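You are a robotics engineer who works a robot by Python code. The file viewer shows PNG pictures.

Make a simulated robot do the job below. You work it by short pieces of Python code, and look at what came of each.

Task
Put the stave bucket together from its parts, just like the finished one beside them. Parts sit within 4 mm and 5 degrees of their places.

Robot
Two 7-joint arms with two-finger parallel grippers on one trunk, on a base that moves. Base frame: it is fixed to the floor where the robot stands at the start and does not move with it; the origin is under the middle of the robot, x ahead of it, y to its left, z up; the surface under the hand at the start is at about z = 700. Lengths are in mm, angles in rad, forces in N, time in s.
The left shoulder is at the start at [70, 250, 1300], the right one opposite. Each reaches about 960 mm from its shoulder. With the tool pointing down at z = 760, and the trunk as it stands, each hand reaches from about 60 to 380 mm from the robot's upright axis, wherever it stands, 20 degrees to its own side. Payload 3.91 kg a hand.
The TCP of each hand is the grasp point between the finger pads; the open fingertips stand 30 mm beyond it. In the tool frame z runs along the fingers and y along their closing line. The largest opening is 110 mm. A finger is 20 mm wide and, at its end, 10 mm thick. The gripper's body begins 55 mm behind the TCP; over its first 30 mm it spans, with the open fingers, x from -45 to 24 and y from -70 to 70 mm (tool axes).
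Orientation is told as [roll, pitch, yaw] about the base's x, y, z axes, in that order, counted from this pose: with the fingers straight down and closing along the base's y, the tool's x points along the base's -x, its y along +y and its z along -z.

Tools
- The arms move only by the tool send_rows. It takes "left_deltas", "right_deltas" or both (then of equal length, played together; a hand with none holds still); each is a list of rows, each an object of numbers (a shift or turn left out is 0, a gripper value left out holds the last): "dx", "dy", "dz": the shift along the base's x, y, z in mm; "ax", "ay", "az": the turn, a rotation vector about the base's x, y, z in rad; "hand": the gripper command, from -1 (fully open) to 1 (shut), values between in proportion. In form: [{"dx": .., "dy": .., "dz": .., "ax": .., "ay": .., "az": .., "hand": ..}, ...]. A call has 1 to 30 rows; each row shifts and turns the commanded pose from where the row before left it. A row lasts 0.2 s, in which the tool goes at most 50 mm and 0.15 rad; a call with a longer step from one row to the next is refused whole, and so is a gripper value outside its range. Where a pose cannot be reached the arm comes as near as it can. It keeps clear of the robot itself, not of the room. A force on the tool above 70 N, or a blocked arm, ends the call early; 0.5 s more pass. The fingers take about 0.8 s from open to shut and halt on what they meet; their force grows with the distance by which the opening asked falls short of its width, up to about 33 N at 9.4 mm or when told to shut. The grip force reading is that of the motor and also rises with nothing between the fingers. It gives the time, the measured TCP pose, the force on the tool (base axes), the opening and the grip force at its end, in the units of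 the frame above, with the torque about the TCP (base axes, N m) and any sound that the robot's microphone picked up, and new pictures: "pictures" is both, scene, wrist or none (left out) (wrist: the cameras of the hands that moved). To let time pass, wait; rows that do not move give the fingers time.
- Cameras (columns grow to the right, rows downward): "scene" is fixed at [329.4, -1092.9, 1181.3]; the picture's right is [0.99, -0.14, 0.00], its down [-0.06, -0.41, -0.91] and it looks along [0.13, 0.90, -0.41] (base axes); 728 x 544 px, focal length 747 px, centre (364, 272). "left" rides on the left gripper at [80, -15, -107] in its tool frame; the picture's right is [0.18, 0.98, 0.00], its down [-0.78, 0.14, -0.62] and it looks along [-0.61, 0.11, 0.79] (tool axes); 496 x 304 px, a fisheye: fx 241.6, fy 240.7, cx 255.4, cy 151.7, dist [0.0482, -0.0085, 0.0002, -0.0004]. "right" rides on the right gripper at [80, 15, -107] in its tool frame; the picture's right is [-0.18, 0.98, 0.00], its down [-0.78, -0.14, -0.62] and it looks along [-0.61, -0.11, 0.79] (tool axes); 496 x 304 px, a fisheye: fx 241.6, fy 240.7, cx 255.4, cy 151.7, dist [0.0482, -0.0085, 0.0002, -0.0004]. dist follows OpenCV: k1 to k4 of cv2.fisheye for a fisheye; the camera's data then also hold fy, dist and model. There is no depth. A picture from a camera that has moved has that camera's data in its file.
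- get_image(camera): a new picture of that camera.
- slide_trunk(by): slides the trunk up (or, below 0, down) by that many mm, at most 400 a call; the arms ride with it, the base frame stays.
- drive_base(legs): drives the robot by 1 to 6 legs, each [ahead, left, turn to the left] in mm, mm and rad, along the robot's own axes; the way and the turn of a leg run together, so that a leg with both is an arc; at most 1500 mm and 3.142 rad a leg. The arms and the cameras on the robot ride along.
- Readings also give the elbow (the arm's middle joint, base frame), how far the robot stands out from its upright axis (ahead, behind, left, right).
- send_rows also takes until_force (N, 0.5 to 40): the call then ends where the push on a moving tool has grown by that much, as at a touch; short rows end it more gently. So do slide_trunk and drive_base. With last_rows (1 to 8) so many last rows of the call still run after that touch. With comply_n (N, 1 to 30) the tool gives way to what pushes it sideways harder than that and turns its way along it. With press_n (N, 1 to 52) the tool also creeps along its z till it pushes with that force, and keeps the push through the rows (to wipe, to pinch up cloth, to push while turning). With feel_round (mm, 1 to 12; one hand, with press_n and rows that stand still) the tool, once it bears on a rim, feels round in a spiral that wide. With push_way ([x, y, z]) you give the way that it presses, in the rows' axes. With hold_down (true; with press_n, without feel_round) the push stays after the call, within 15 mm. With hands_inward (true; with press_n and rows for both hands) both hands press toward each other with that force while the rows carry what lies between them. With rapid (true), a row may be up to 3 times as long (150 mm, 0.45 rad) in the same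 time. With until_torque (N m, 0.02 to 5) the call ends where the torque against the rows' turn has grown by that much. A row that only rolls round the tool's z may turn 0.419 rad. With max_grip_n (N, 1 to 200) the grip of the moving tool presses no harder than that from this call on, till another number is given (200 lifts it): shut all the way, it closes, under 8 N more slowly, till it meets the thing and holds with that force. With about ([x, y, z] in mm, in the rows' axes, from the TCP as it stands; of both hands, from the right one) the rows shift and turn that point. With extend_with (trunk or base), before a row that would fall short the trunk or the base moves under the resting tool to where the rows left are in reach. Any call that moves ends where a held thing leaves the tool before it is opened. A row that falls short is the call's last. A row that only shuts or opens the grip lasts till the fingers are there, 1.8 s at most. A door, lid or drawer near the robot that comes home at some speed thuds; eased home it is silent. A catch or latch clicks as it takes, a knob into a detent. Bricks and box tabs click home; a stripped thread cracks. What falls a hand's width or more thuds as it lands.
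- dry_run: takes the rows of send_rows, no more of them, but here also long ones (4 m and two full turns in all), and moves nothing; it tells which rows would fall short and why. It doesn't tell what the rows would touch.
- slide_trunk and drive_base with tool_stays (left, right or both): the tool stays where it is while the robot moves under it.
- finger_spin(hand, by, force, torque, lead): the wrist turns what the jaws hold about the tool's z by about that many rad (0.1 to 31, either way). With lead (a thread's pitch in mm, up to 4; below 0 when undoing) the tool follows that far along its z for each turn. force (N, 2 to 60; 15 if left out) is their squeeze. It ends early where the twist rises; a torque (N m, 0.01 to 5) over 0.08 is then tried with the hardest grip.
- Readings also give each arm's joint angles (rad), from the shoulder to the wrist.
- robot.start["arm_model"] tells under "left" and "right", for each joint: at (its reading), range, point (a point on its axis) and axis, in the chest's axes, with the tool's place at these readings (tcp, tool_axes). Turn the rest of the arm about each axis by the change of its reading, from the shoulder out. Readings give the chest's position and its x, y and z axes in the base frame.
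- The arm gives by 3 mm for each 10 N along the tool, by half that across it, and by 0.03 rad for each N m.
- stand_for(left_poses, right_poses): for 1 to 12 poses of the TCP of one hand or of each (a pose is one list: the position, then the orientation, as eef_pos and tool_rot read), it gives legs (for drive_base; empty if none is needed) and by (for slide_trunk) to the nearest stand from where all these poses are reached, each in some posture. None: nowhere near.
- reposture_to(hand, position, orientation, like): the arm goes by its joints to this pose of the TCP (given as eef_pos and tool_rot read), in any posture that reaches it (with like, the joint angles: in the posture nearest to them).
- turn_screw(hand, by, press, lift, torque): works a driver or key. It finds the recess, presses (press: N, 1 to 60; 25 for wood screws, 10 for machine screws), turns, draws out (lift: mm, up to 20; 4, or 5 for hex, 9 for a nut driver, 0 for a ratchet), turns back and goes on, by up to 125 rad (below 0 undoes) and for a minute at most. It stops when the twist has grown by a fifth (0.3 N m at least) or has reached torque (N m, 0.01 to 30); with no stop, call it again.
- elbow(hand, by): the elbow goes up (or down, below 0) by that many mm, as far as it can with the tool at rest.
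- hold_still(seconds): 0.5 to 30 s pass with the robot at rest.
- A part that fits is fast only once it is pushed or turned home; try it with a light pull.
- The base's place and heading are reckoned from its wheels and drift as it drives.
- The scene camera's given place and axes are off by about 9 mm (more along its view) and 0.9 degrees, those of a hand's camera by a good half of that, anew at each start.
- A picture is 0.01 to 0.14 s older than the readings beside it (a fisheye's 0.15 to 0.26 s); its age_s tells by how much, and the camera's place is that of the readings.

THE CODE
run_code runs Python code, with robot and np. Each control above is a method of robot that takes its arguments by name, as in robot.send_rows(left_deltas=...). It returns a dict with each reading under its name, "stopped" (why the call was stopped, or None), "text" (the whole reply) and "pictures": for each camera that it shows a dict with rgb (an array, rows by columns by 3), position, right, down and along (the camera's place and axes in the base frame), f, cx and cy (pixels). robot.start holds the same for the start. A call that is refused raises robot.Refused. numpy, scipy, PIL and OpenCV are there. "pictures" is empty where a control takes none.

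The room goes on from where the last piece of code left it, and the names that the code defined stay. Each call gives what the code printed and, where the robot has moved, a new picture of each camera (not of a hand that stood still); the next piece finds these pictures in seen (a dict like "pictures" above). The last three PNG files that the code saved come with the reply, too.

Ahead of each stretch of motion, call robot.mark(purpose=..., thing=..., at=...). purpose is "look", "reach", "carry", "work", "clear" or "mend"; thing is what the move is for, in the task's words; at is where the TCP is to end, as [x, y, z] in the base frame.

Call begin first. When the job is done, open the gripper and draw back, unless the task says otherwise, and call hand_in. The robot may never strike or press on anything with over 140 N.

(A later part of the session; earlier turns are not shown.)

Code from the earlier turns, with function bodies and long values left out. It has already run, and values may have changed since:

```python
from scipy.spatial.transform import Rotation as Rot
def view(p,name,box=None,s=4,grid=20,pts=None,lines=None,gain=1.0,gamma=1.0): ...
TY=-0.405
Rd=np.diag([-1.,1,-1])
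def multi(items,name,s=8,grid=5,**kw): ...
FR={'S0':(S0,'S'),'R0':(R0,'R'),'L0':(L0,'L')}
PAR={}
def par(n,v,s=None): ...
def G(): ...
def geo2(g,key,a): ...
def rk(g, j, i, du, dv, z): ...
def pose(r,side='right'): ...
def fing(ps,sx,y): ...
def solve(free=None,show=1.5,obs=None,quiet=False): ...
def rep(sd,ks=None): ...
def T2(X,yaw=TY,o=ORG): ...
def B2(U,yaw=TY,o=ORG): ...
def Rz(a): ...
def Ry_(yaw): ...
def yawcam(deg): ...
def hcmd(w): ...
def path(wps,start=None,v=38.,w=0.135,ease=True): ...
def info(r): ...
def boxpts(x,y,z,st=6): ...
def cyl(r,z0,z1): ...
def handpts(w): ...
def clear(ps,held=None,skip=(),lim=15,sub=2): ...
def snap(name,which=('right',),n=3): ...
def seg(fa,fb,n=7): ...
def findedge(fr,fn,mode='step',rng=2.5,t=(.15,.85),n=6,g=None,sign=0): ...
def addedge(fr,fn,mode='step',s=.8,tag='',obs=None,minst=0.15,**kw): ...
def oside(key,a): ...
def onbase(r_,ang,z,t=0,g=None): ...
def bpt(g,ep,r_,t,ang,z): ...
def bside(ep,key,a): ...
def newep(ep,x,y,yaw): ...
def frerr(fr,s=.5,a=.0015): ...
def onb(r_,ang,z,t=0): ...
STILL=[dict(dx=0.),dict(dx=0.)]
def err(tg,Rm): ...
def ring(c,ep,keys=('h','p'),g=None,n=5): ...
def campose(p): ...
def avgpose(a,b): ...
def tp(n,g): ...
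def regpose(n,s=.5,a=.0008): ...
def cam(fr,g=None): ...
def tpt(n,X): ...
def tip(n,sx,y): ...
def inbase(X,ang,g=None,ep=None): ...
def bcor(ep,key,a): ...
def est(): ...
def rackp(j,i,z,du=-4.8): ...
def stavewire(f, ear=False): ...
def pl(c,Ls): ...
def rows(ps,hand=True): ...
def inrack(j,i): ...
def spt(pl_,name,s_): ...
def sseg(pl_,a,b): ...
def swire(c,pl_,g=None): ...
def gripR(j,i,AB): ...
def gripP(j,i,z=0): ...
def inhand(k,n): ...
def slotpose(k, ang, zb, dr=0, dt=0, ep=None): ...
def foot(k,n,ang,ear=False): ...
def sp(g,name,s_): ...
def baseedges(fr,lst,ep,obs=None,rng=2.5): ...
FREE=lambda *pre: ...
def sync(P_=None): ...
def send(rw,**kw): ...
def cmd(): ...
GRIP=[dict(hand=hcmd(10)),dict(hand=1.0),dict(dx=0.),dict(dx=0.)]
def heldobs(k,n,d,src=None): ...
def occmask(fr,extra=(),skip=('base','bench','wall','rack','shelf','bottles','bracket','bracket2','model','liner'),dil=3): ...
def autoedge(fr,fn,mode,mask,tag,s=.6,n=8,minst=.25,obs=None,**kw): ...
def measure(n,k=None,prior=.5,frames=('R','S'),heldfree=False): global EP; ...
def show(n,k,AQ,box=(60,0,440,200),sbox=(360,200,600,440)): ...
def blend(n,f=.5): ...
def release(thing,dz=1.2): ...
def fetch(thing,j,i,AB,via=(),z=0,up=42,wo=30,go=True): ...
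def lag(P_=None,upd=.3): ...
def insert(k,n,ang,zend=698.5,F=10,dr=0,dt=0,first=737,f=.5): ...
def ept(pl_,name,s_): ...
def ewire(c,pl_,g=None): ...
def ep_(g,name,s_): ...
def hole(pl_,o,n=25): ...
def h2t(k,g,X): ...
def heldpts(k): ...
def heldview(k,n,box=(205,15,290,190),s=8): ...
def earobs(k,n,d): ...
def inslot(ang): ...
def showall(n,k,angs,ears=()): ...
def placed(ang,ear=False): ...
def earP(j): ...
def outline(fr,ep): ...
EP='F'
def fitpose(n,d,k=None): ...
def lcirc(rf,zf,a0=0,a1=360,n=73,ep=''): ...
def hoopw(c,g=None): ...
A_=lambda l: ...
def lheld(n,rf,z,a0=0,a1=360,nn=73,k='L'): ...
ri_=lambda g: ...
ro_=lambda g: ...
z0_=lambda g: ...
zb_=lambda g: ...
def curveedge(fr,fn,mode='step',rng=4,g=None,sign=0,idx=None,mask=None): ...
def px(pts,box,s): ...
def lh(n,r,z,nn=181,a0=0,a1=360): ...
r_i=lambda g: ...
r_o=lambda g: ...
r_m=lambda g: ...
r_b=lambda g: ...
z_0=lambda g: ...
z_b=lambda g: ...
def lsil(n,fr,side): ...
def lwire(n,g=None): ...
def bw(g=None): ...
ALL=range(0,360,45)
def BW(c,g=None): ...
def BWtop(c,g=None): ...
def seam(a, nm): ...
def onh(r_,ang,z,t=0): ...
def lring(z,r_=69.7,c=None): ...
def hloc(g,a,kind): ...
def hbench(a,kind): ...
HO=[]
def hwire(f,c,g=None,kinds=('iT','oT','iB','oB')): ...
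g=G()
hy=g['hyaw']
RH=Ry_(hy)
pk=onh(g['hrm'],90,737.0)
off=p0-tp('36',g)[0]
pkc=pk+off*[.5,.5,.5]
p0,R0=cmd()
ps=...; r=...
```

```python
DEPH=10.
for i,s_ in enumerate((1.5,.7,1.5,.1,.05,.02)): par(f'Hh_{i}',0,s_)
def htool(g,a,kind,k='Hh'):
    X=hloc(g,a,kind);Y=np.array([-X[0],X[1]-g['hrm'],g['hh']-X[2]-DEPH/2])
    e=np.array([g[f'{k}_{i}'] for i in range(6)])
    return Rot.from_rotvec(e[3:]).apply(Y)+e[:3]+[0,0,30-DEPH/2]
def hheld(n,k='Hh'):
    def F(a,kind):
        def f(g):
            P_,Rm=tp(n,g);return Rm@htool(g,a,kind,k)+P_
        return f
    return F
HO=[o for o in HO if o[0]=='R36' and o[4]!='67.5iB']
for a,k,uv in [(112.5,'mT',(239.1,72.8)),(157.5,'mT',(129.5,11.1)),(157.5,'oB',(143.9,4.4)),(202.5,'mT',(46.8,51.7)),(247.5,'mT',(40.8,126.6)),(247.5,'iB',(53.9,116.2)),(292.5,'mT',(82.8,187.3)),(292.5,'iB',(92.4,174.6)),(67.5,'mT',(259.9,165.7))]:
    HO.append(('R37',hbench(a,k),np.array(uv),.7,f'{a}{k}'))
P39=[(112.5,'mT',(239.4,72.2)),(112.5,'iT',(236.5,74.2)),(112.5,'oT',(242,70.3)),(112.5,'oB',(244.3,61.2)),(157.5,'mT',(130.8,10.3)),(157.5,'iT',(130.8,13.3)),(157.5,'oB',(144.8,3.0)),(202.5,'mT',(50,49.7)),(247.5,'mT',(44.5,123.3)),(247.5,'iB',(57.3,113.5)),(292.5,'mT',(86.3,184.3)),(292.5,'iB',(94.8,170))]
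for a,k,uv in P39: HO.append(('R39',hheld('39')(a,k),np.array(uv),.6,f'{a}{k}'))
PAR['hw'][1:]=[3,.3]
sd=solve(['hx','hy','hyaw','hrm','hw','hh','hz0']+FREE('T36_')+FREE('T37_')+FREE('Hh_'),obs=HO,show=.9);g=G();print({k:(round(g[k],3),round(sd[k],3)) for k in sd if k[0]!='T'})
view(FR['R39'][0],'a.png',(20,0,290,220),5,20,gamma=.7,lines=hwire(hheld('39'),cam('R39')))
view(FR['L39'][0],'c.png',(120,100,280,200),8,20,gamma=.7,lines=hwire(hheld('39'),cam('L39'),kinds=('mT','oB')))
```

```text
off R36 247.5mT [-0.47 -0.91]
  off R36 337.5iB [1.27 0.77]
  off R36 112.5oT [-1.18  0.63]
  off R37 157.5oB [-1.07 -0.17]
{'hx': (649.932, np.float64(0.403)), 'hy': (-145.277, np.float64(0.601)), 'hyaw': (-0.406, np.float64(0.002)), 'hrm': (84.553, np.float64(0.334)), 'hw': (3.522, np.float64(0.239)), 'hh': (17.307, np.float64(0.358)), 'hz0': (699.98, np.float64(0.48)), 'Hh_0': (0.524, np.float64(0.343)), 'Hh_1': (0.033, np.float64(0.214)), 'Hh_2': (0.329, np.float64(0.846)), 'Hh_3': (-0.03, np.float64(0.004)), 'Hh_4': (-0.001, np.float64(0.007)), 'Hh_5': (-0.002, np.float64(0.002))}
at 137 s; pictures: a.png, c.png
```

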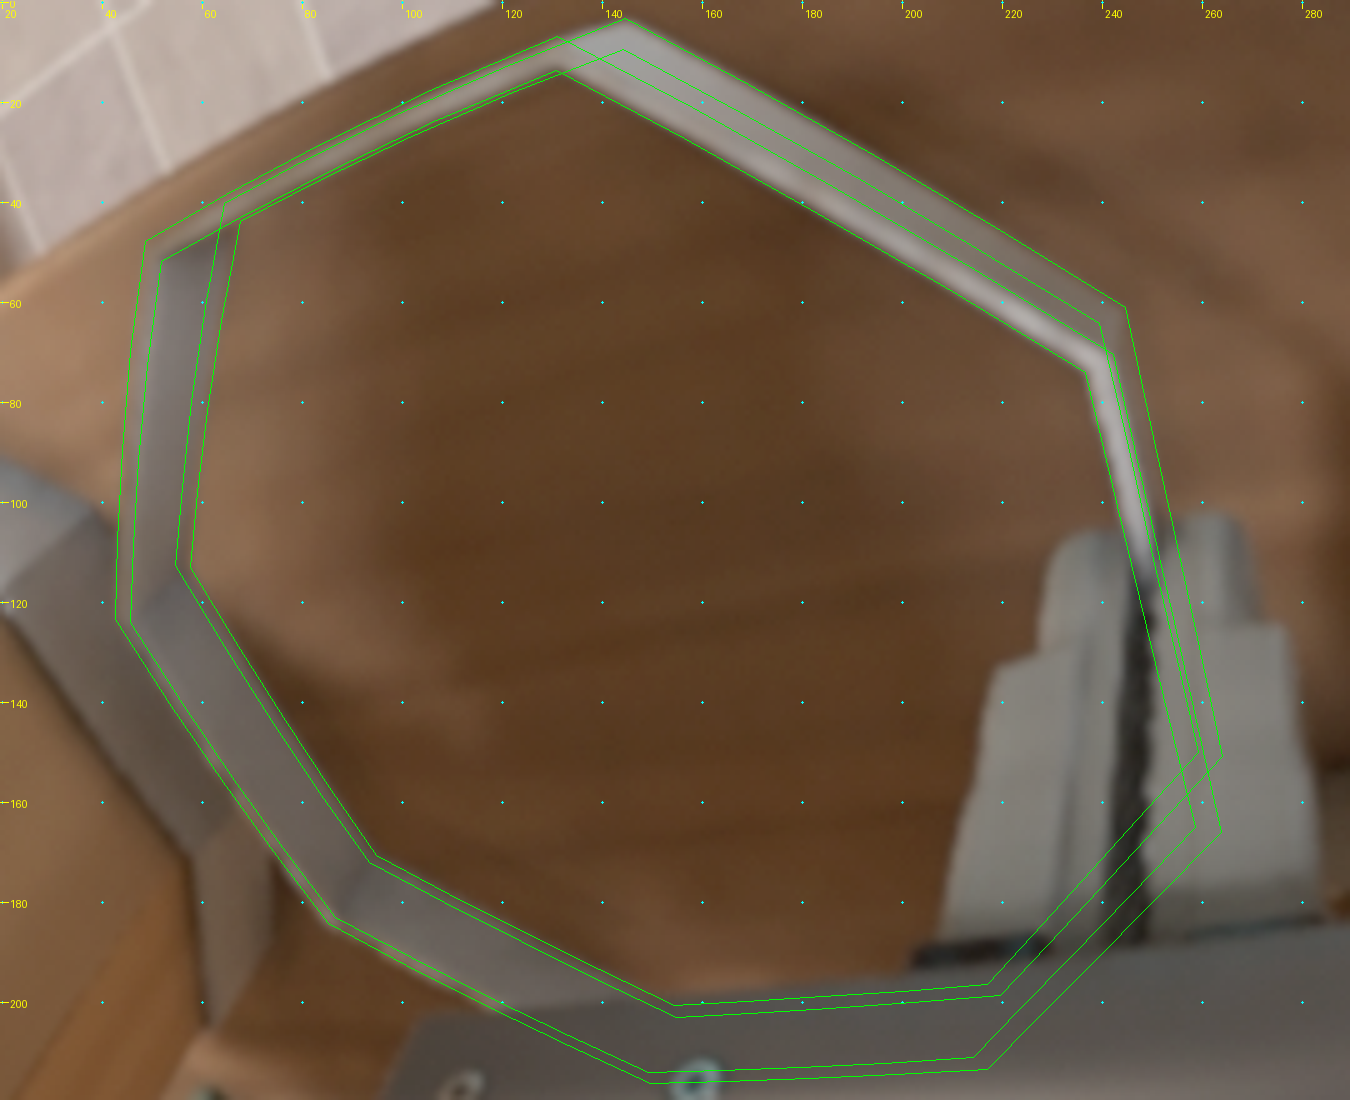

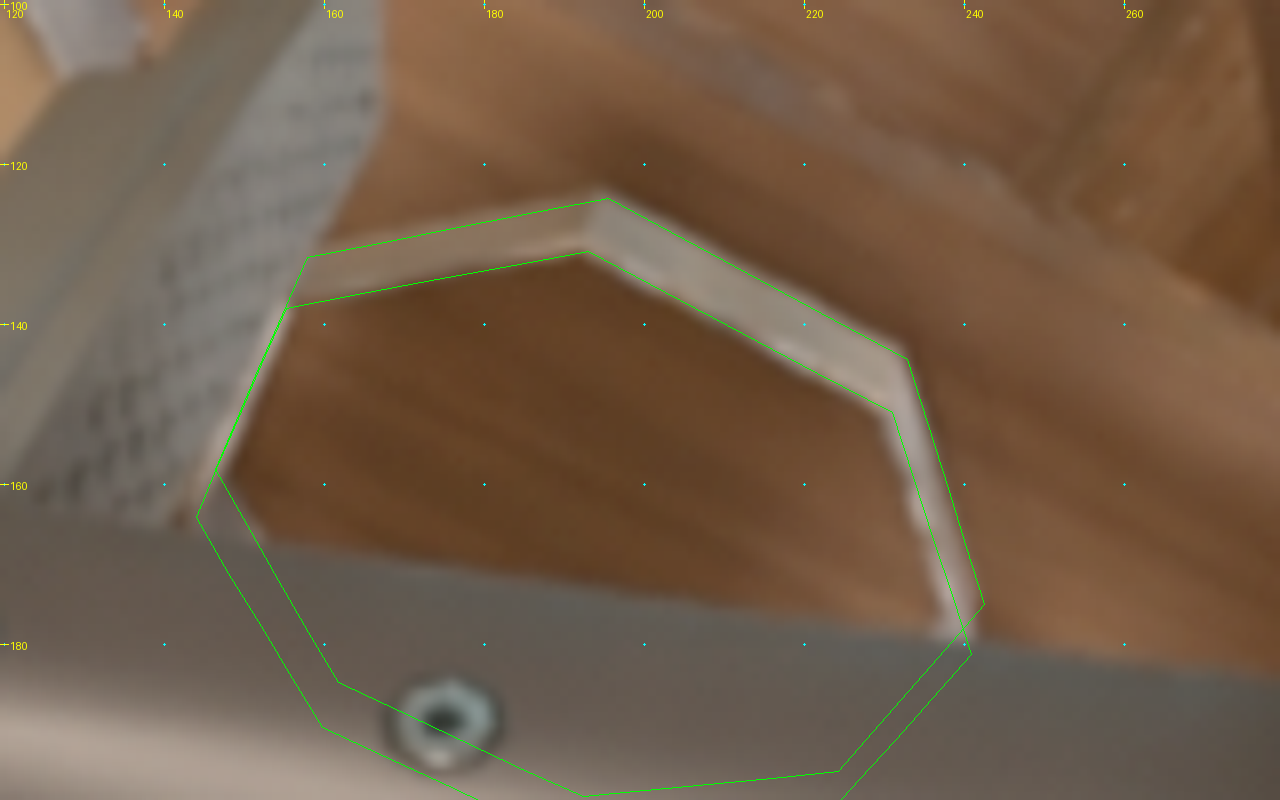

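```python
def hframe(g=None,k='Hh'):
    """hoop axes (columns) and bottom centre in the tool frame"""
    g=g or G();B=np.array([htool(g,a,'mB',k) for a in np.arange(8)*45+22.5]);c=B.mean(0)
    x=(B[0]+B[7])/2-c;y=(B[1]+B[2])/2-c;x/=np.linalg.norm(x);y/=np.linalg.norm(y)
    return np.stack([x,y,np.cross(x,y)],1),c
def hoop_target(z,g=None,k='Hh',c=None,yaw=None):
    g=g or G();A,cb=hframe(g,k);Rw=Rz(g['byaw'+EP] if yaw is None else yaw)@A.T
    c=onb(0,0,z) if c is None else np.r_[c[:2],z]
    return c-Rw@cb,Rw
g=G()
heldH=np.concatenate([np.linspace(htool(g,a,k),htool(g,a+45,k),8) for a in np.arange(8)*45+22.5 for k in('oT','oB','iB')])
tgt,R1=hoop_target(928)
print(tgt,T2(tgt),Rot.from_matrix(R1@Rd.T).as_euler('xyz'))
p0,R0=cmd();D=(tgt-p0)*[1,1,0]
a=p0+D*.06+[0,0,70]
b=p0+D*.22;b[2]=tgt[2]-22
c=p0+D*.42;c[2]=tgt[2]+4
ps=path([(a,R1,None,24),(b,R1,None),(c,R1,None),(tgt+[0,0,1]-D*.15,R1,None),(tgt,R1,None,18)],start=(p0,R0),v=28)
clear(ps,held=heldH,lim=25)
rw=rows(ps,hand=False)
print(robot.dry_run(right_deltas=rw+[dict(dz=-46.)]*2)['text'][:300])
r=send(rw+STILL+STILL[:1]);info(r)
snap('40',('right','scene','left'));regpose('40')
view(FR['R40'][0],'a.png',(0,0,330,220),4.5,20,gamma=.7,lines=hwire(hheld('40'),cam('R40'),kinds=('iT','oT'))+BWtop(cam('R40')))
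view(FR['S40'][0],'b.png',(370,140,570,340),6,20,gamma=.8,lines=hwire(hheld('40'),cam('S40'),kinds=('oT','oB')))
view(FR['L40'][0],'c.png',(0,60,160,260),5,20,gamma=.7,lines=hwire(hheld('40'),cam('L40'),kinds=('oT','oB')))
```

```text
[ 585.65 -273.46  965.62] [-39.02 110.18 965.62] [-0.03  0.   -0.33]
rows 15 near: {('body', 'model'): (20.5, 4), ('wrist', 'model'): (19.5, 1), ('held', 'model'): (-16.8, 1), ('held', 's45ear'): (-0.2, 8), ('held', 's225ear'): (10.5, 15)}
every row is in reach
t 140.3 stop: None | pos [ 585.  -275.5  964.5] uv [-38.81 108.05] rot [-0.028, -0.001, -0.338] F [0.3, 0.3, -2.5] M [0.2, -0.04, 0.01] w 2.5 gf 32.7
   q [0.857, 0.749, -0.944, 1.716, 1.066, -1.745, 1.1] elbow [307.0, -507.1, 1109.6] chest [1.8, -1.2, 1299.2] {}
at 140 s; pictures: scene, right, a.png, b.png, c.png
```

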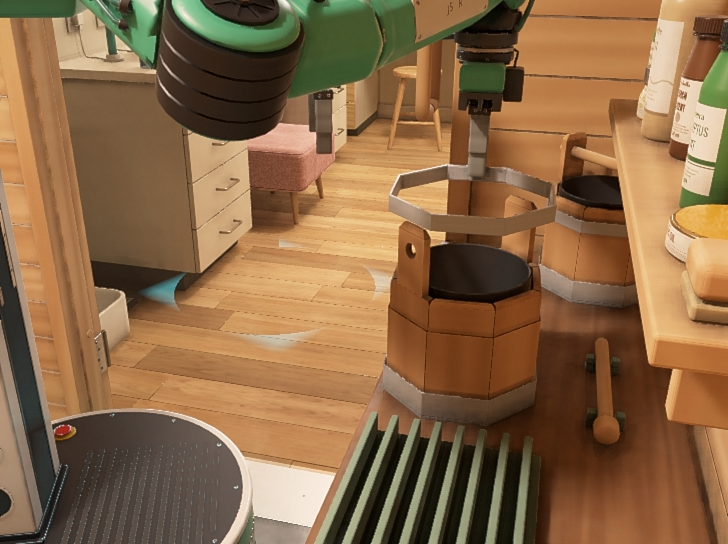

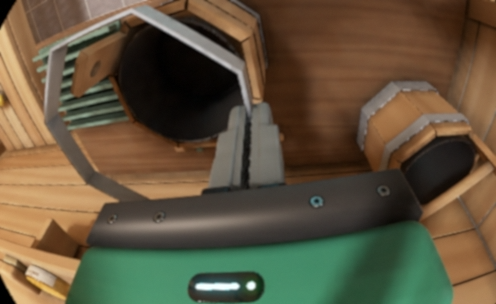

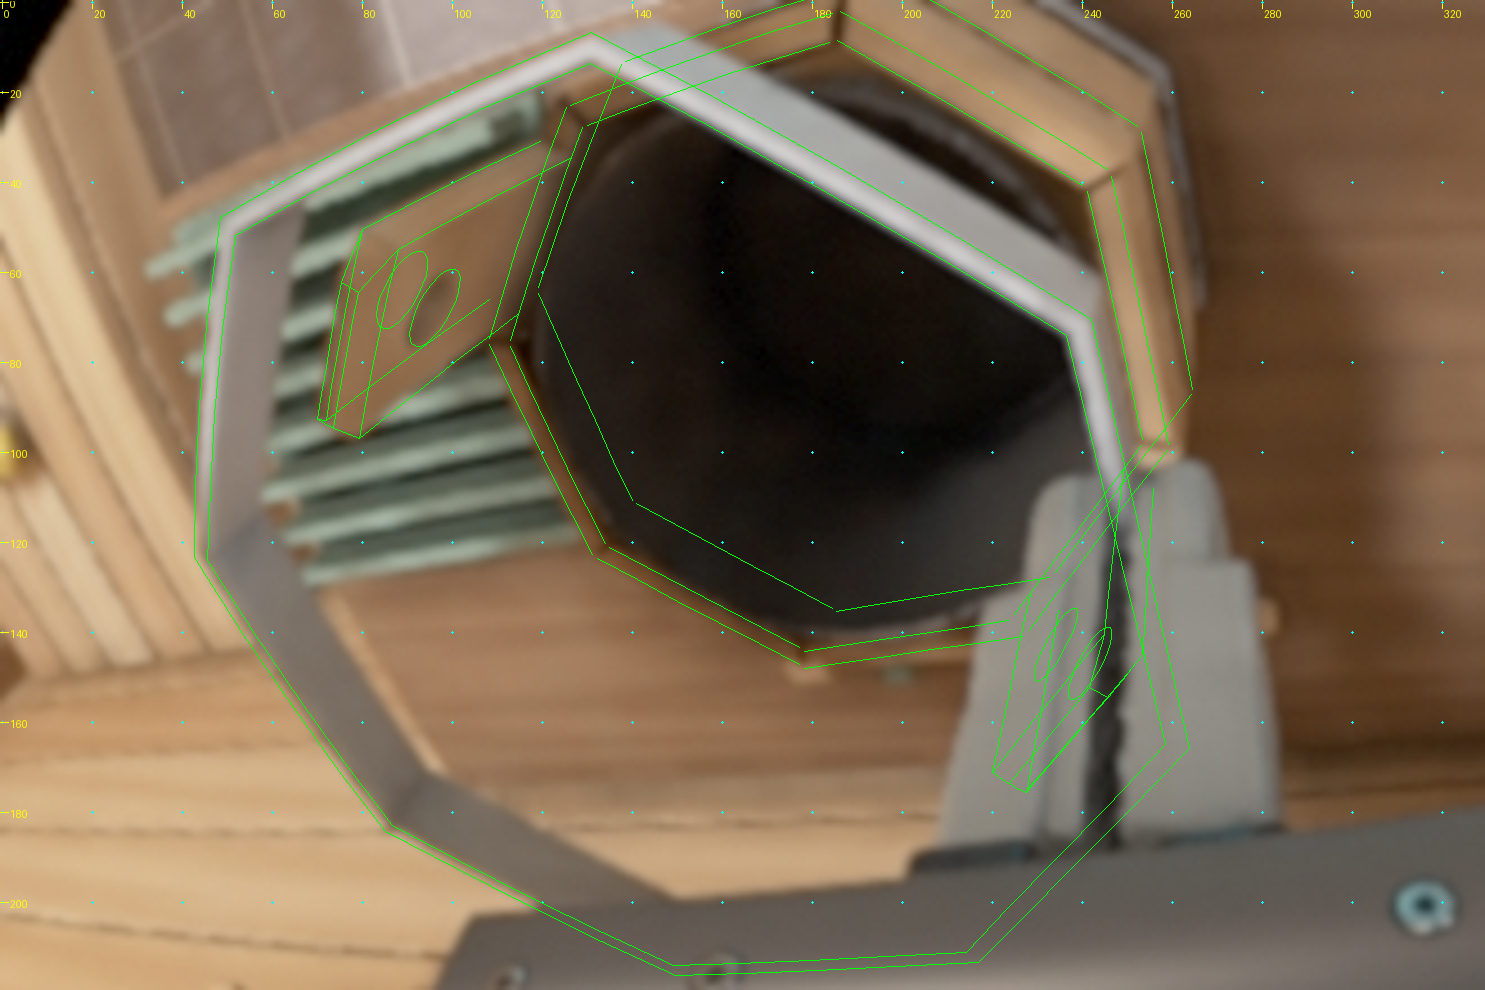

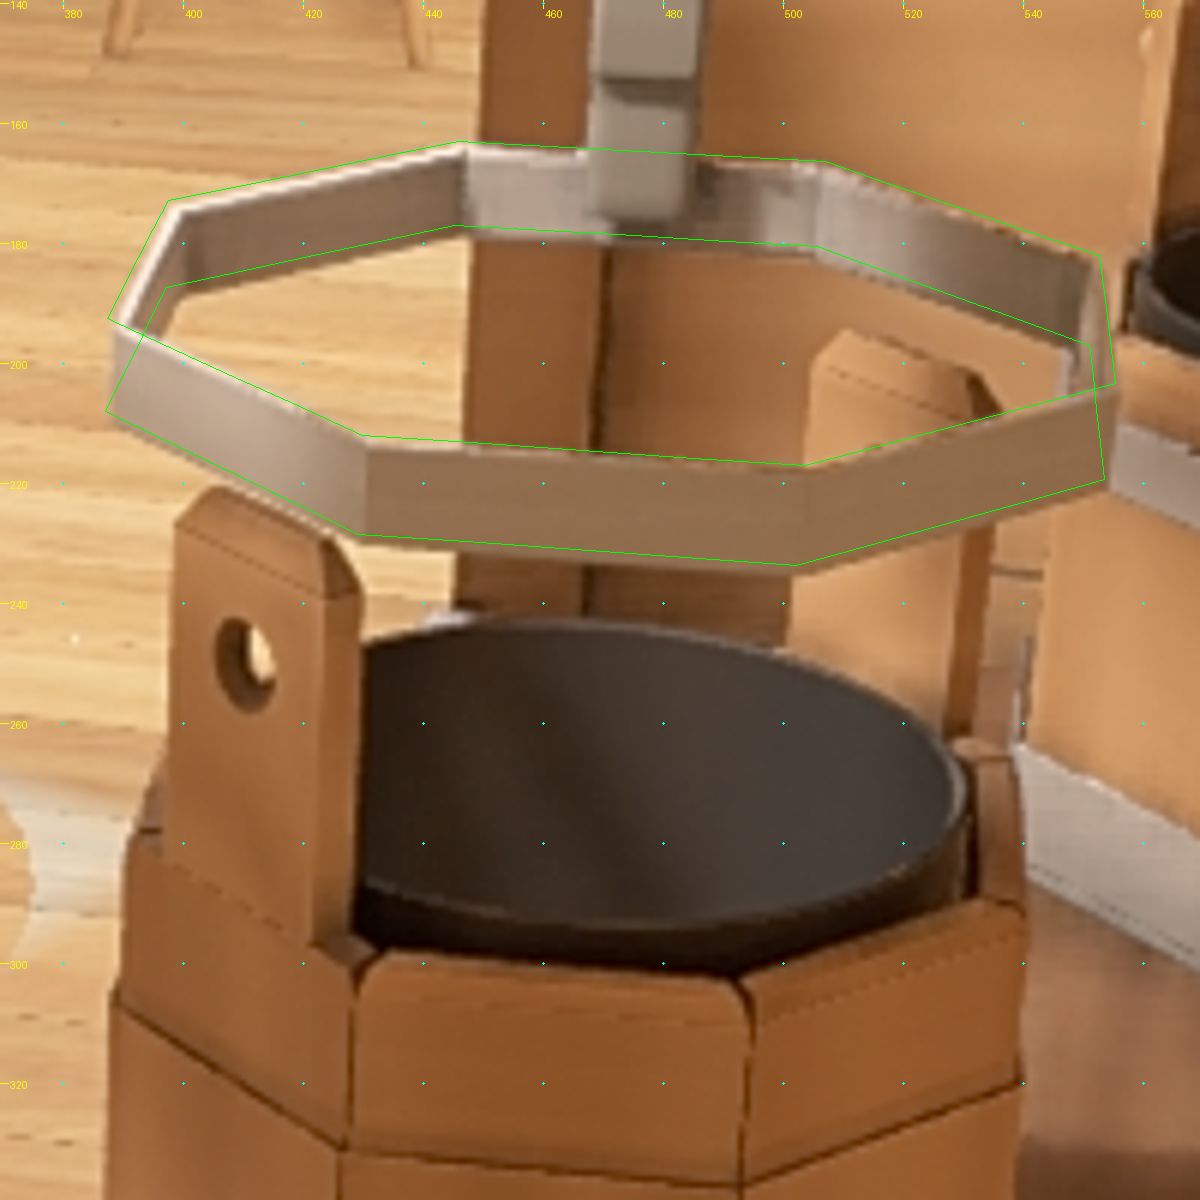

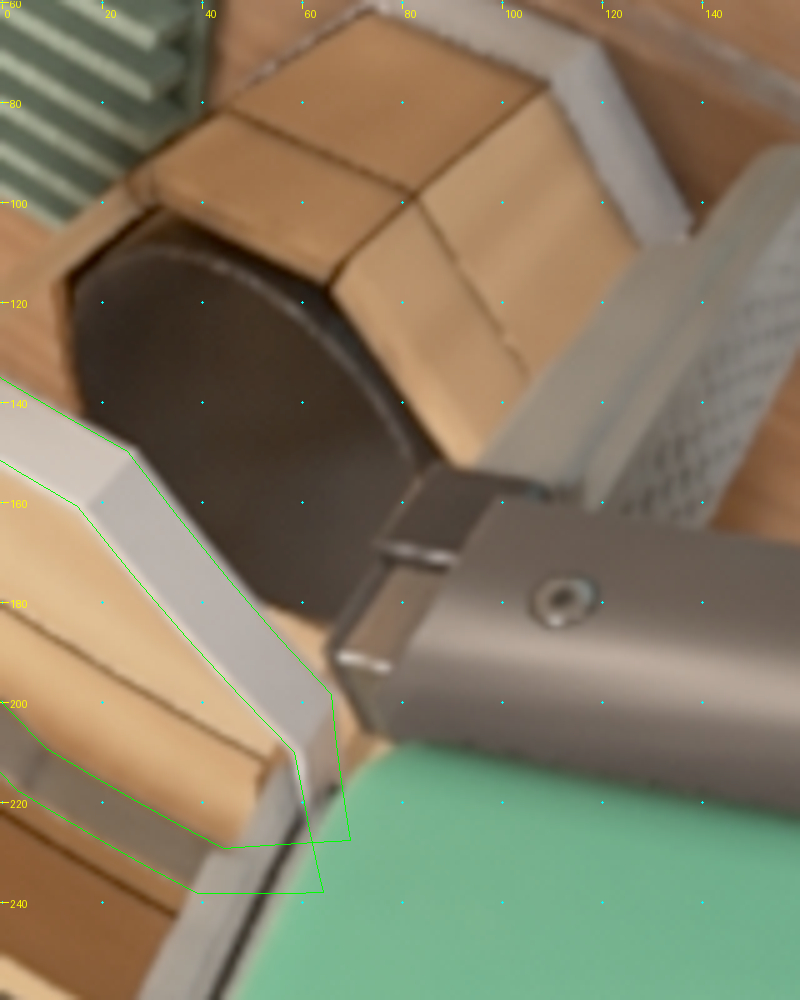

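```python
g=G()
# how near did the commanded path come to the chamfered ear?
from scipy.spatial import ConvexHull
f=inslot(45);E=np.array([f(g,ep_(g,n,s_)) for n in ['ri','ki','ti','to','ko','ro'] for s_ in(1,-1)]);eq=ConvexHull(E).equations
dense=np.concatenate([np.linspace(htool(g,a,k),htool(g,a+45,k),40) for a in np.arange(8)*45+22.5 for k in('oB','iB','oT')])
best=[]
for (p1,Ra,_),(p2,Rb,_) in zip(ps[:-1],ps[1:]):
    best.append(min(((dense@Rb.T+p1+t*(p2-p1))@eq[:,:3].T+eq[:,3]).max(1).min() for t in np.linspace(0,1,10)))
print(np.round(best,1))
multi([(FR['S35'][0],(375,185,555,430)),(FR['S39'][0],(375,185,555,430)),(FR['S40'][0],(375,185,555,430))],'b.png',s=3,grid=20)
view(FR['S40'][0],'a.png',(380,150,565,250),8.5,10,gamma=.9)
view(FR['R40'][0],'c.png',(60,0,280,160),7,10,gamma=.7)
```

```text
[78.2 53.6 39.2 34.  27.1 19.8 13.4  2.2  1.7 13.8 13.8 19.2 17.4 13.5 10.7]
at 140 s; pictures: b.png, a.png, c.png
```

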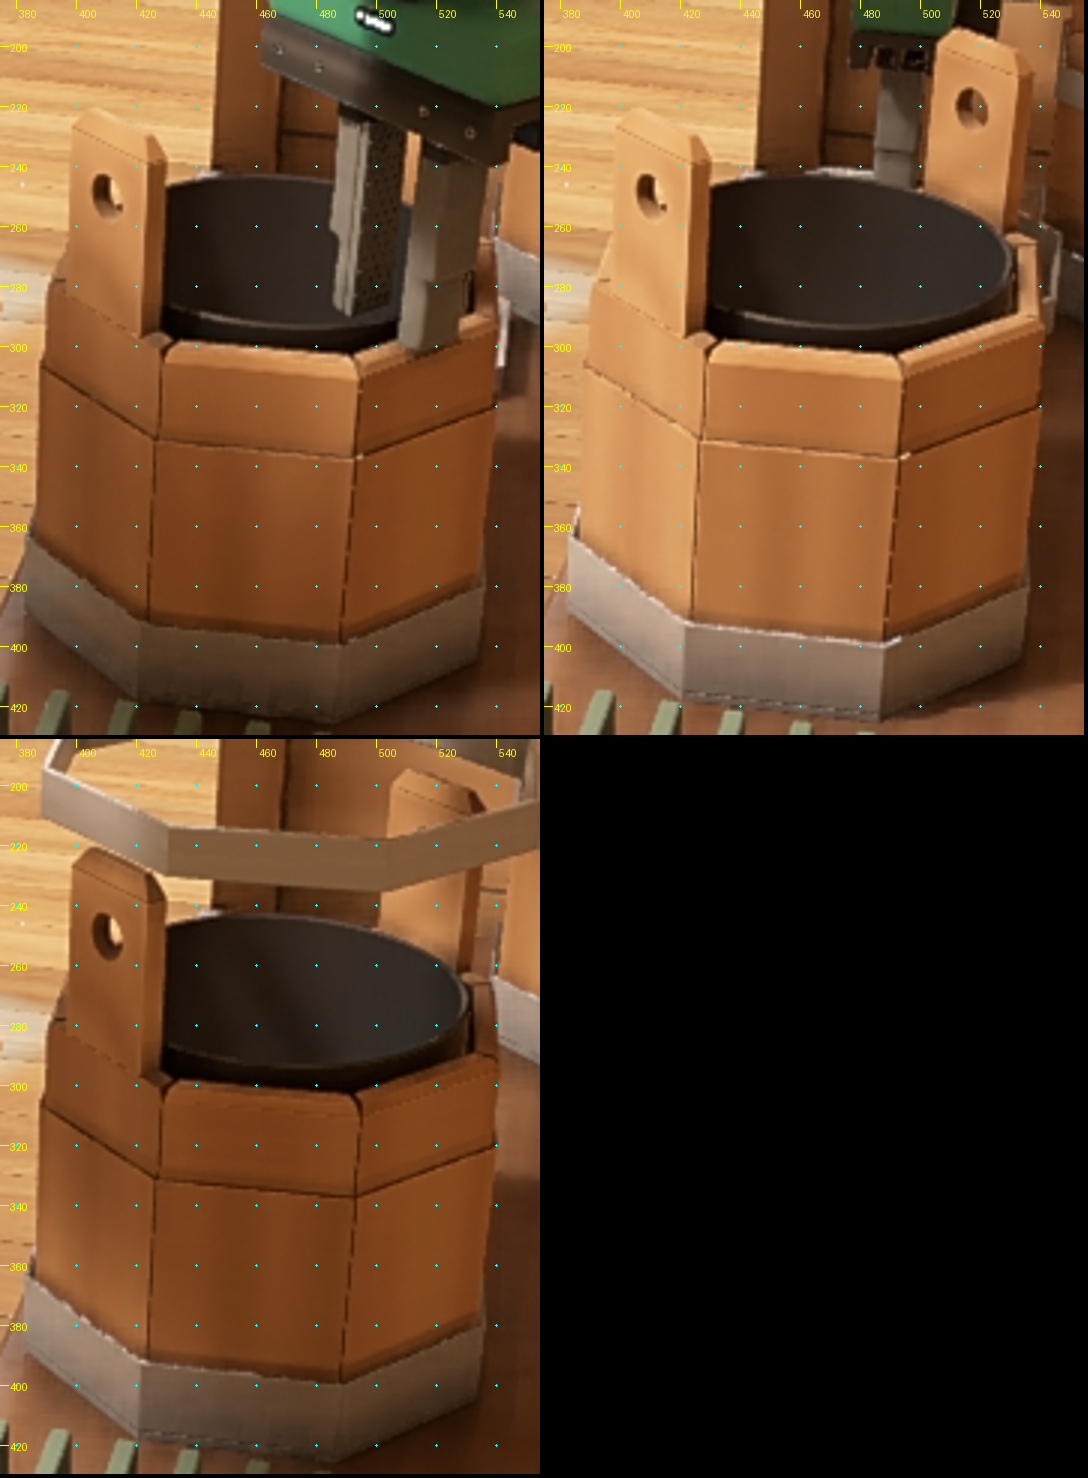

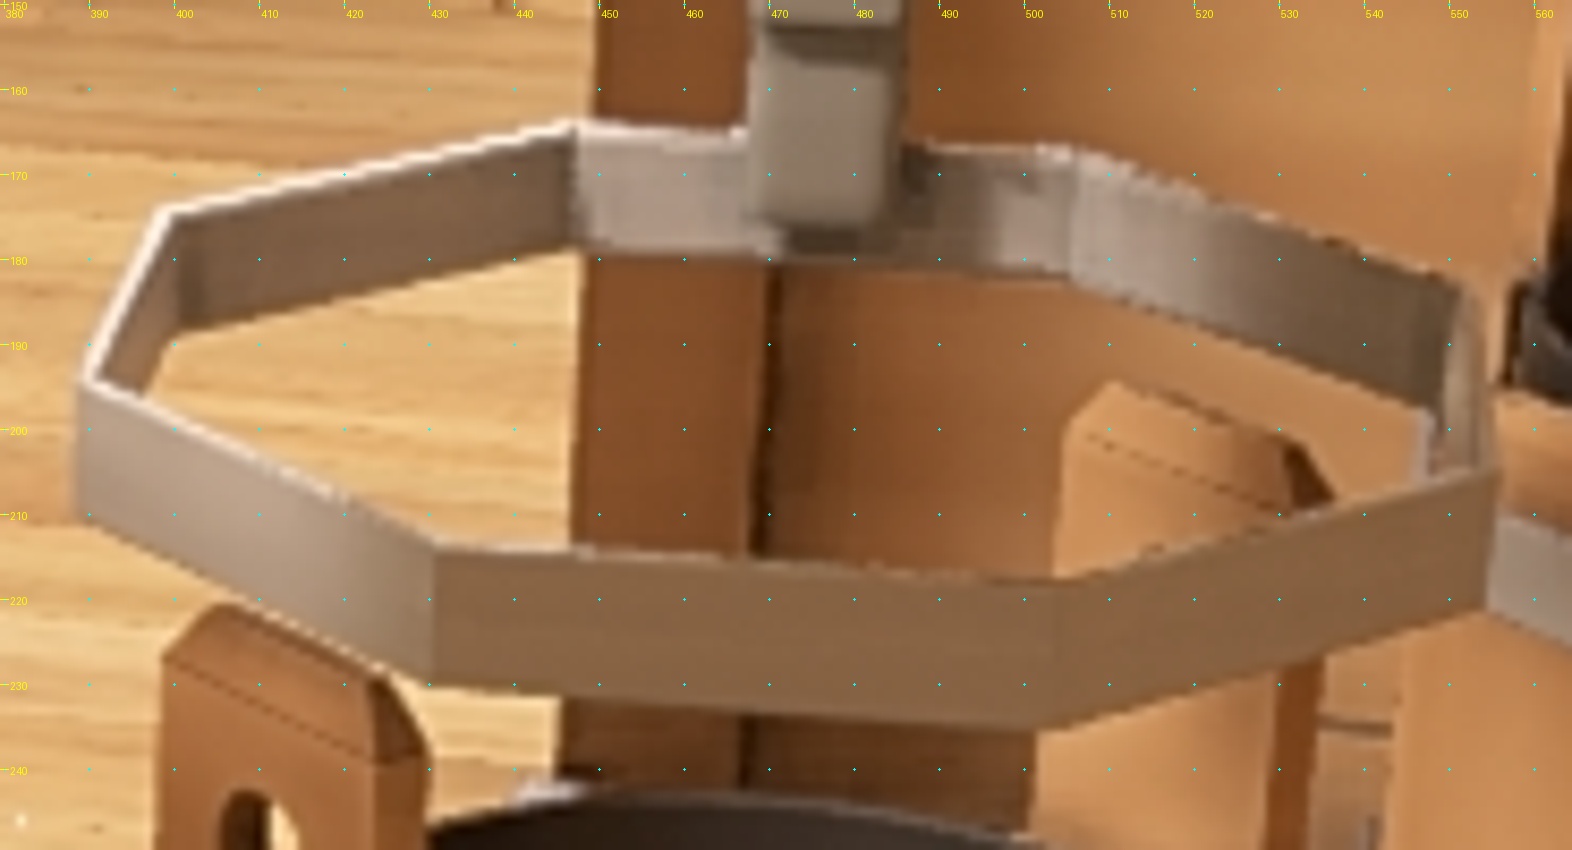

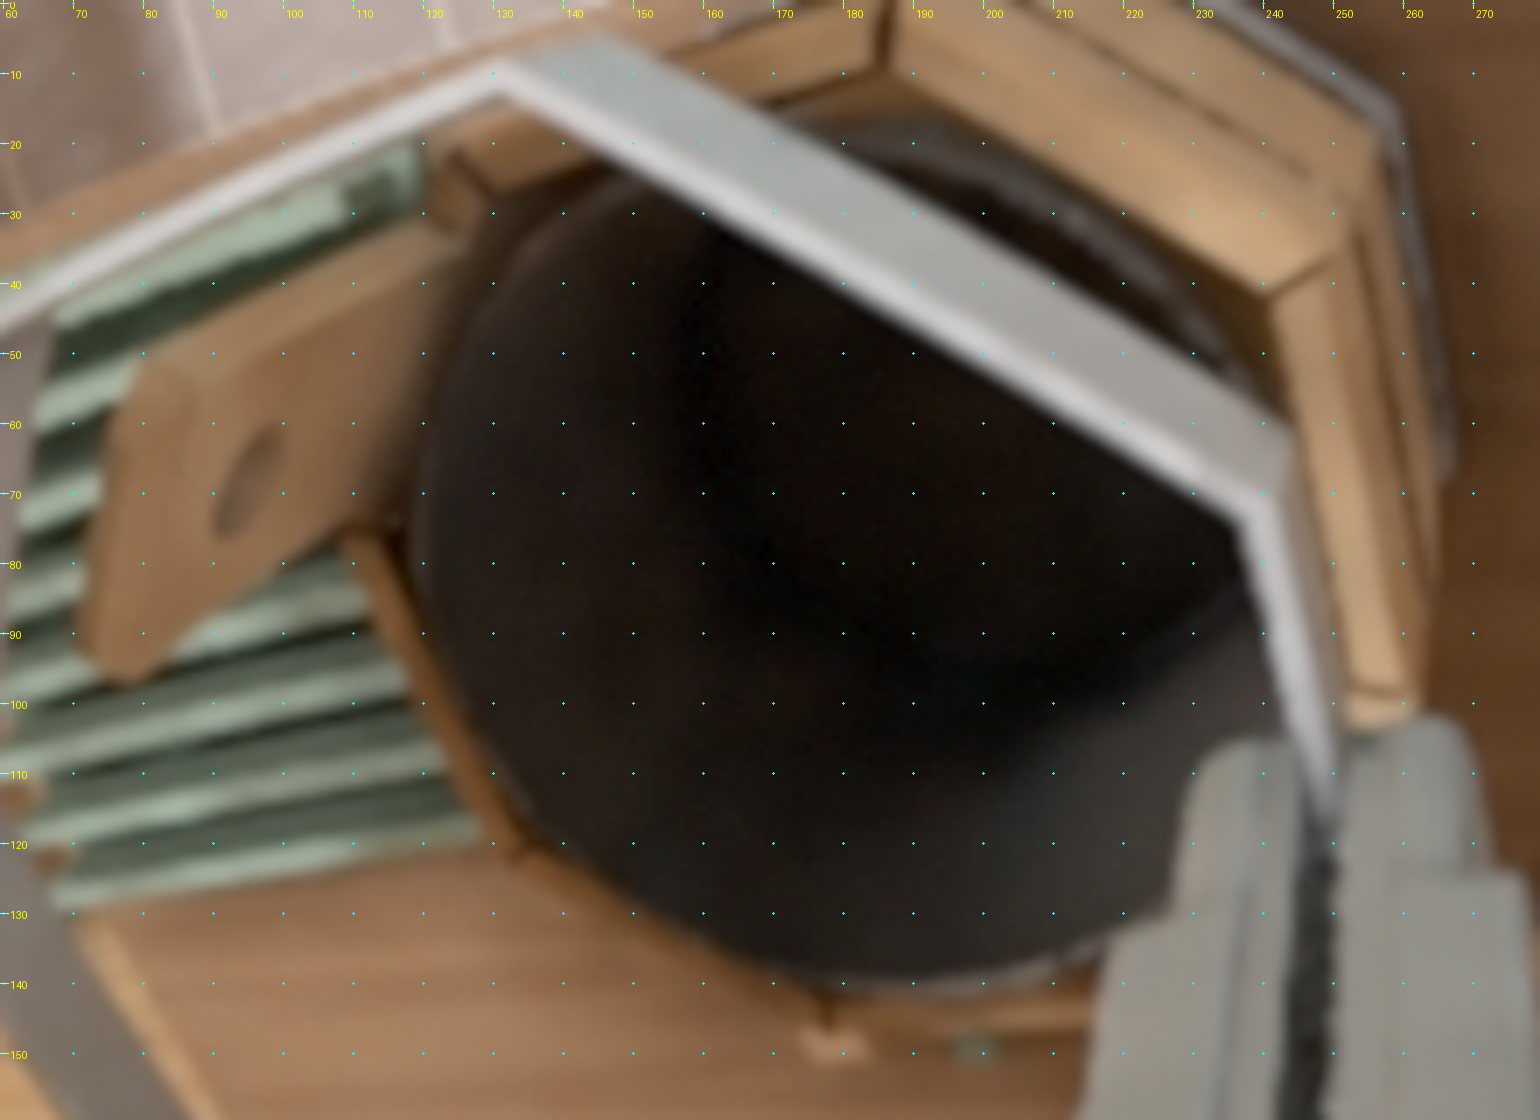

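```python
H40=[o for o in HO]
for a,k,uv in P39: H40.append(('R40',hheld('40')(a,k),np.array(uv),.6,f'{a}{k}'))
for a,k,uv in [(247.5,'oT',(430.4,214)),(247.5,'oB',(430.2,229.9)),(292.5,'oT',(503.9,218)),(292.5,'oB',(503.3,235.5)),(337.5,'oT',(556,205)),(337.5,'oB',(554.4,221.1)),(202.5,'oT',(388.7,194.8)),(202.5,'oB',(388.3,209.9)),(157.5,'mT',(399.1,174.4)),(157.5,'iB',(399.7,189.1)),(112.5,'mT',(446.9,164.2)),(112.5,'iB',(447.1,178.9)),(67.5,'mT',(505.7,167.4)),(67.5,'iB',(505.4,182.8)),(22.5,'mT',(551.6,182.4))]:
    H40.append(('S40',hheld('40')(a,k),np.array(uv),.5,f'{a}{k}'))
for a,k,uv in [(157.5,'oB',(26,148.7)),(157.5,'oT',(15.8,160.5)),(112.5,'oB',(66.2,197.5)),(112.5,'oT',(59,209))]:
    H40.append(('L40',hheld('40')(a,k),np.array(uv),.9,f'{a}{k}'))
BO=[]
for a,uv in {135:(185.2,9.8),90:(240.6,42.1),45:(252.4,98.1),180:(130.9,27.6),225:(114.1,75.5),270:(135.9,120.2),315:(177.4,141.6)}.items(): BO.append(('R40',seam(a,'it'),np.array(uv),.8,f'seam{a}'))
def holec(a,o): return lambda g:inslot(a)(g,[g['eu'] if o else g['ei'],0,g['hz']])
BO.append(('R40',holec(225,0),np.array((94.9,68.6)),.7,'hole225'))
for (a,nm),uv in {(225,'os'):(427.3,331.0),(270,'os'):(493.2,337.0),(180,'os'):(388.6,306.7),(315,'os'):(540,320),(45,'it'):(495.3,249),(0,'it'):(531.6,266.3),(90,'it'):(445.2,245.5)}.items(): BO.append(('S40',seam(a,nm),np.array(uv),.5,f'seam{a}{nm}'))
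for (a,nm),uv in {(135,'os'):(82.5,98.7),(180,'os'):(44.5,81.2),(135,'it'):(65,116.7),(270,'it'):(17,143),(315,'it'):(38.3,171)}.items(): BO.append(('L40',seam(a,nm),np.array(uv),.7,f'seam{a}{nm}'))
BO.append(('S40',holec(225,1),np.array((410.2,249.9)),.4,'hole225o'));BO.append(('S39',holec(45,0),np.array((516.8,221.3)),.4,'hole45i'))
SL=[f's{a}_{q}' for a in ALL for q in('t','lean','r')]
print({k:round(PAR[k][0],3) for k in SL})
fr=['hx','hy','hyaw','hrm','hw','hh','hz0','bx'+EP,'by'+EP,'byaw'+EP]+FREE('T36_')+FREE('T37_')+FREE('Hh_')+FREE('T40_')+SL
sd=solve(fr,obs=H40+BO,show=1.0);g=G();print({k:(round(g[k],3),round(sd[k],3)) for k in sd if k[:2]!='T3'})
def hstat(n,k='Hh'):
    g=G();A,cb=hframe(g,k);P_,Rm=tp(n,g);c=Rm@cb+P_;Aw=Rm@A
    top=np.mean([inslot(a)(g,sp(g,'uc',s_)) for a in ALL for s_ in(1,-1)],0)
    print('hoop bottom centre',T2(c),'rot',Rot.from_matrix(Rz(-g['byaw'+EP])@Aw).as_euler('xyz').round(4).tolist(),'| bucket',T2(onb(0,0,0)),'tops',T2(top),np.degrees(g['byaw'+EP]-TY))
    return c,Aw,top
hstat('40')
for a in (45,225): print(a,T2(np.mean([inslot(a)(g,ep_(g,'ko',s_)) for s_ in(1,-1)],0)))
```

```text
{'s0_t': -0.72, 's0_lean': 0.007, 's0_r': 73.0, 's45_t': 0.0, 's45_lean': 0.0, 's45_r': 73.0, 's90_t': 0.0, 's90_lean': 0.0, 's90_r': 73.0, 's135_t': 0.0, 's135_lean': 0.0, 's135_r': 73.0, 's180_t': 0.2, 's180_lean': -0.004, 's180_r': 73.0, 's225_t': 0.0, 's225_lean': 0.0, 's225_r': 73.0, 's270_t': 0.06, 's270_lean': 0.001, 's270_r': 73.0, 's315_t': 0.0, 's315_lean': 0.0, 's315_r': 73.0}
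  off R36 337.5iB [1.3  0.81]
  off R36 112.5oT [-1.21  0.67]
  off R37 157.5oB [-1.02 -0.12]
  off S40 67.5mT [1.17 0.27]
  off R40 seam315 [0.68 1.82]
  off R40 hole225 [ 1.14 -0.47]
{'s90_r': (72.933, np.float64(0.398)), 's90_t': (0.234, np.float64(0.639)), 's90_lean': (-0.008, np.float64(0.009)), 's0_r': (72.962, np.float64(0.391)), 's0_t': (-0.212, np.float64(0.682)), 's0_lean': (-0.007, np.float64(0.008)), 's180_r': (72.877, np.float64(0.403)), 's180_t': (-0.067, np.float64(0.648)), 's180_lean': (-0.012, np.float64(0.008)), 's270_r': (72.872, np.float64(0.408)), 's270_t': (0.08, np.float64(0.619)), 's270_lean': (-0.016, np.float64(0.011)), 's45_r': (72.949, np.float64(0.395)), 's45_t': (0.001, np.float64(0.603)), 's45_lean': (-0.003, np.float64(0.005)), 's225_r': (72.939, np.float64(0.392)), 's225_t': (-0.049, np.float64(0.582)), 's225_lean': (0.002, np.float64(0.005)), 'bxF': (558.325, np.float64(0.398)), 'byF': (-353.439, np.float64(0.471)), 'byawF': (-0.329, np.float64(0.004)), 's315_r': (72.949, np.float64(0.393)), 's315_t': (-0.096, np.float64(0.648)), 's315_lean': (-0.007, np.float64(0.009)), 's135_r': (72.948, np.float64(0.394)), 's135_t': (0.035, np.float64(0.634)), 's135_lean': (-0.005, np.float64(0.008)), 'hx': (650.004, np.float64(0.387)), 'hy': (-145.505, np.float64(0.451)), 'hyaw': (-0.406, np.float64(0.002)), 'hrm': (84.743, np.float64(0.15)), 'hw': (3.397, np.float64(0.172)), 'hh': (17.47, np.float64(0.22)), 'hz0': (699.718, np.float64(0.409)), 'Hh_0': (0.386, np.float64(0.178)), 'Hh_1': (-0.014, np.float64(0.14)), 'Hh_2': (0.495, np.float64(0.414)), 'Hh_3': (-0.032, np.float64(0.002)), 'Hh_4': (-0.003, np.float64(0.002)), 'Hh_5': (-0.003, np.float64(0.001)), 'T40_0': (0.457, np.float64(0.203)), 'T40_1': (-0.073, np.float64(0.326)), 'T40_2': (-0.896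, np.float64(0.381)), 'T40_3': (0.0, np.float64(0.001)), 'T40_4': (-0.0, np.float64(0.001)), 'T40_5': (0.0, np.float64(0.001))}
hoop bottom centre [-32.32  23.   925.57] rot [0.0039, -0.0045, -0.0048] | bucket [-32.62  25.9    0.  ] tops [-32.66  25.97 839.73] 4.328308266472863
45 [ 20.68  87.93 909.3 ]
225 [-86.61 -36.85 909.3 ]
at 140 s; pictures: none, as the robot has not moved
```

```python
def hoop_goal(n,z,k='Hh',c=None):
    """commanded pose that brings the hoop, as measured in frame n, level and centred with its bottom at z"""
    g=G();pt,Rt=hoop_target(z,g,k,c);Pm,Rm=tp(n,g);pc,Rc=cmd()
    return pt+(pc-Pm),Rt@Rm.T@Rc
p0,R0=cmd()
pA,RA=hoop_goal('40',920);pB,RB=hoop_goal('40',850)
print(p0,pA,pB,Rot.from_matrix(RA@R0.T).as_rotvec().round(4).tolist())
ps=path([(pA,RA,None,5),(pB,RB,None,10)],start=(p0,R0),ease=False)
r=send(rows(ps,hand=False)+STILL+STILL[:1],until_force=3.5);info(r)
snap('41',('right','scene','left'));regpose('41')
view(FR['R41'][0],'a.png',(0,0,330,220),4.5,20,gamma=.7,lines=hwire(hheld('41'),cam('R41'),kinds=('iT','oT')))
view(FR['S41'][0],'b.png',(370,185,570,345),7,20,gamma=.8,lines=hwire(hheld('41'),cam('S41'),kinds=('oT','oB')))
view(FR['L41'][0],'c.png',(0,60,160,260),5,20,gamma=.7,lines=hwire(hheld('41'),cam('L41'),kinds=('oT','oB')))
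```

```text
[ 585.65 -273.46  965.62] [ 586.34 -270.45  959.73] [ 586.34 -270.45  889.73] [-0.0022, 0.0055, 0.0048]
t 144.1 stop: None | pos [ 585.9 -271.   890.3] uv [-39.76 112.54] rot [-0.031, 0.007, -0.328] F [-0.1, 0.2, -1.7] M [0.21, -0.07, 0.0] w 2.5 gf 32.8
   q [0.777, 0.709, -0.986, 1.616, 0.986, -1.625, 1.052] elbow [298.3, -495.8, 1081.9] chest [1.8, -1.1, 1299.2] {}
at 144 s; pictures: scene, right, a.png, b.png, c.png
```

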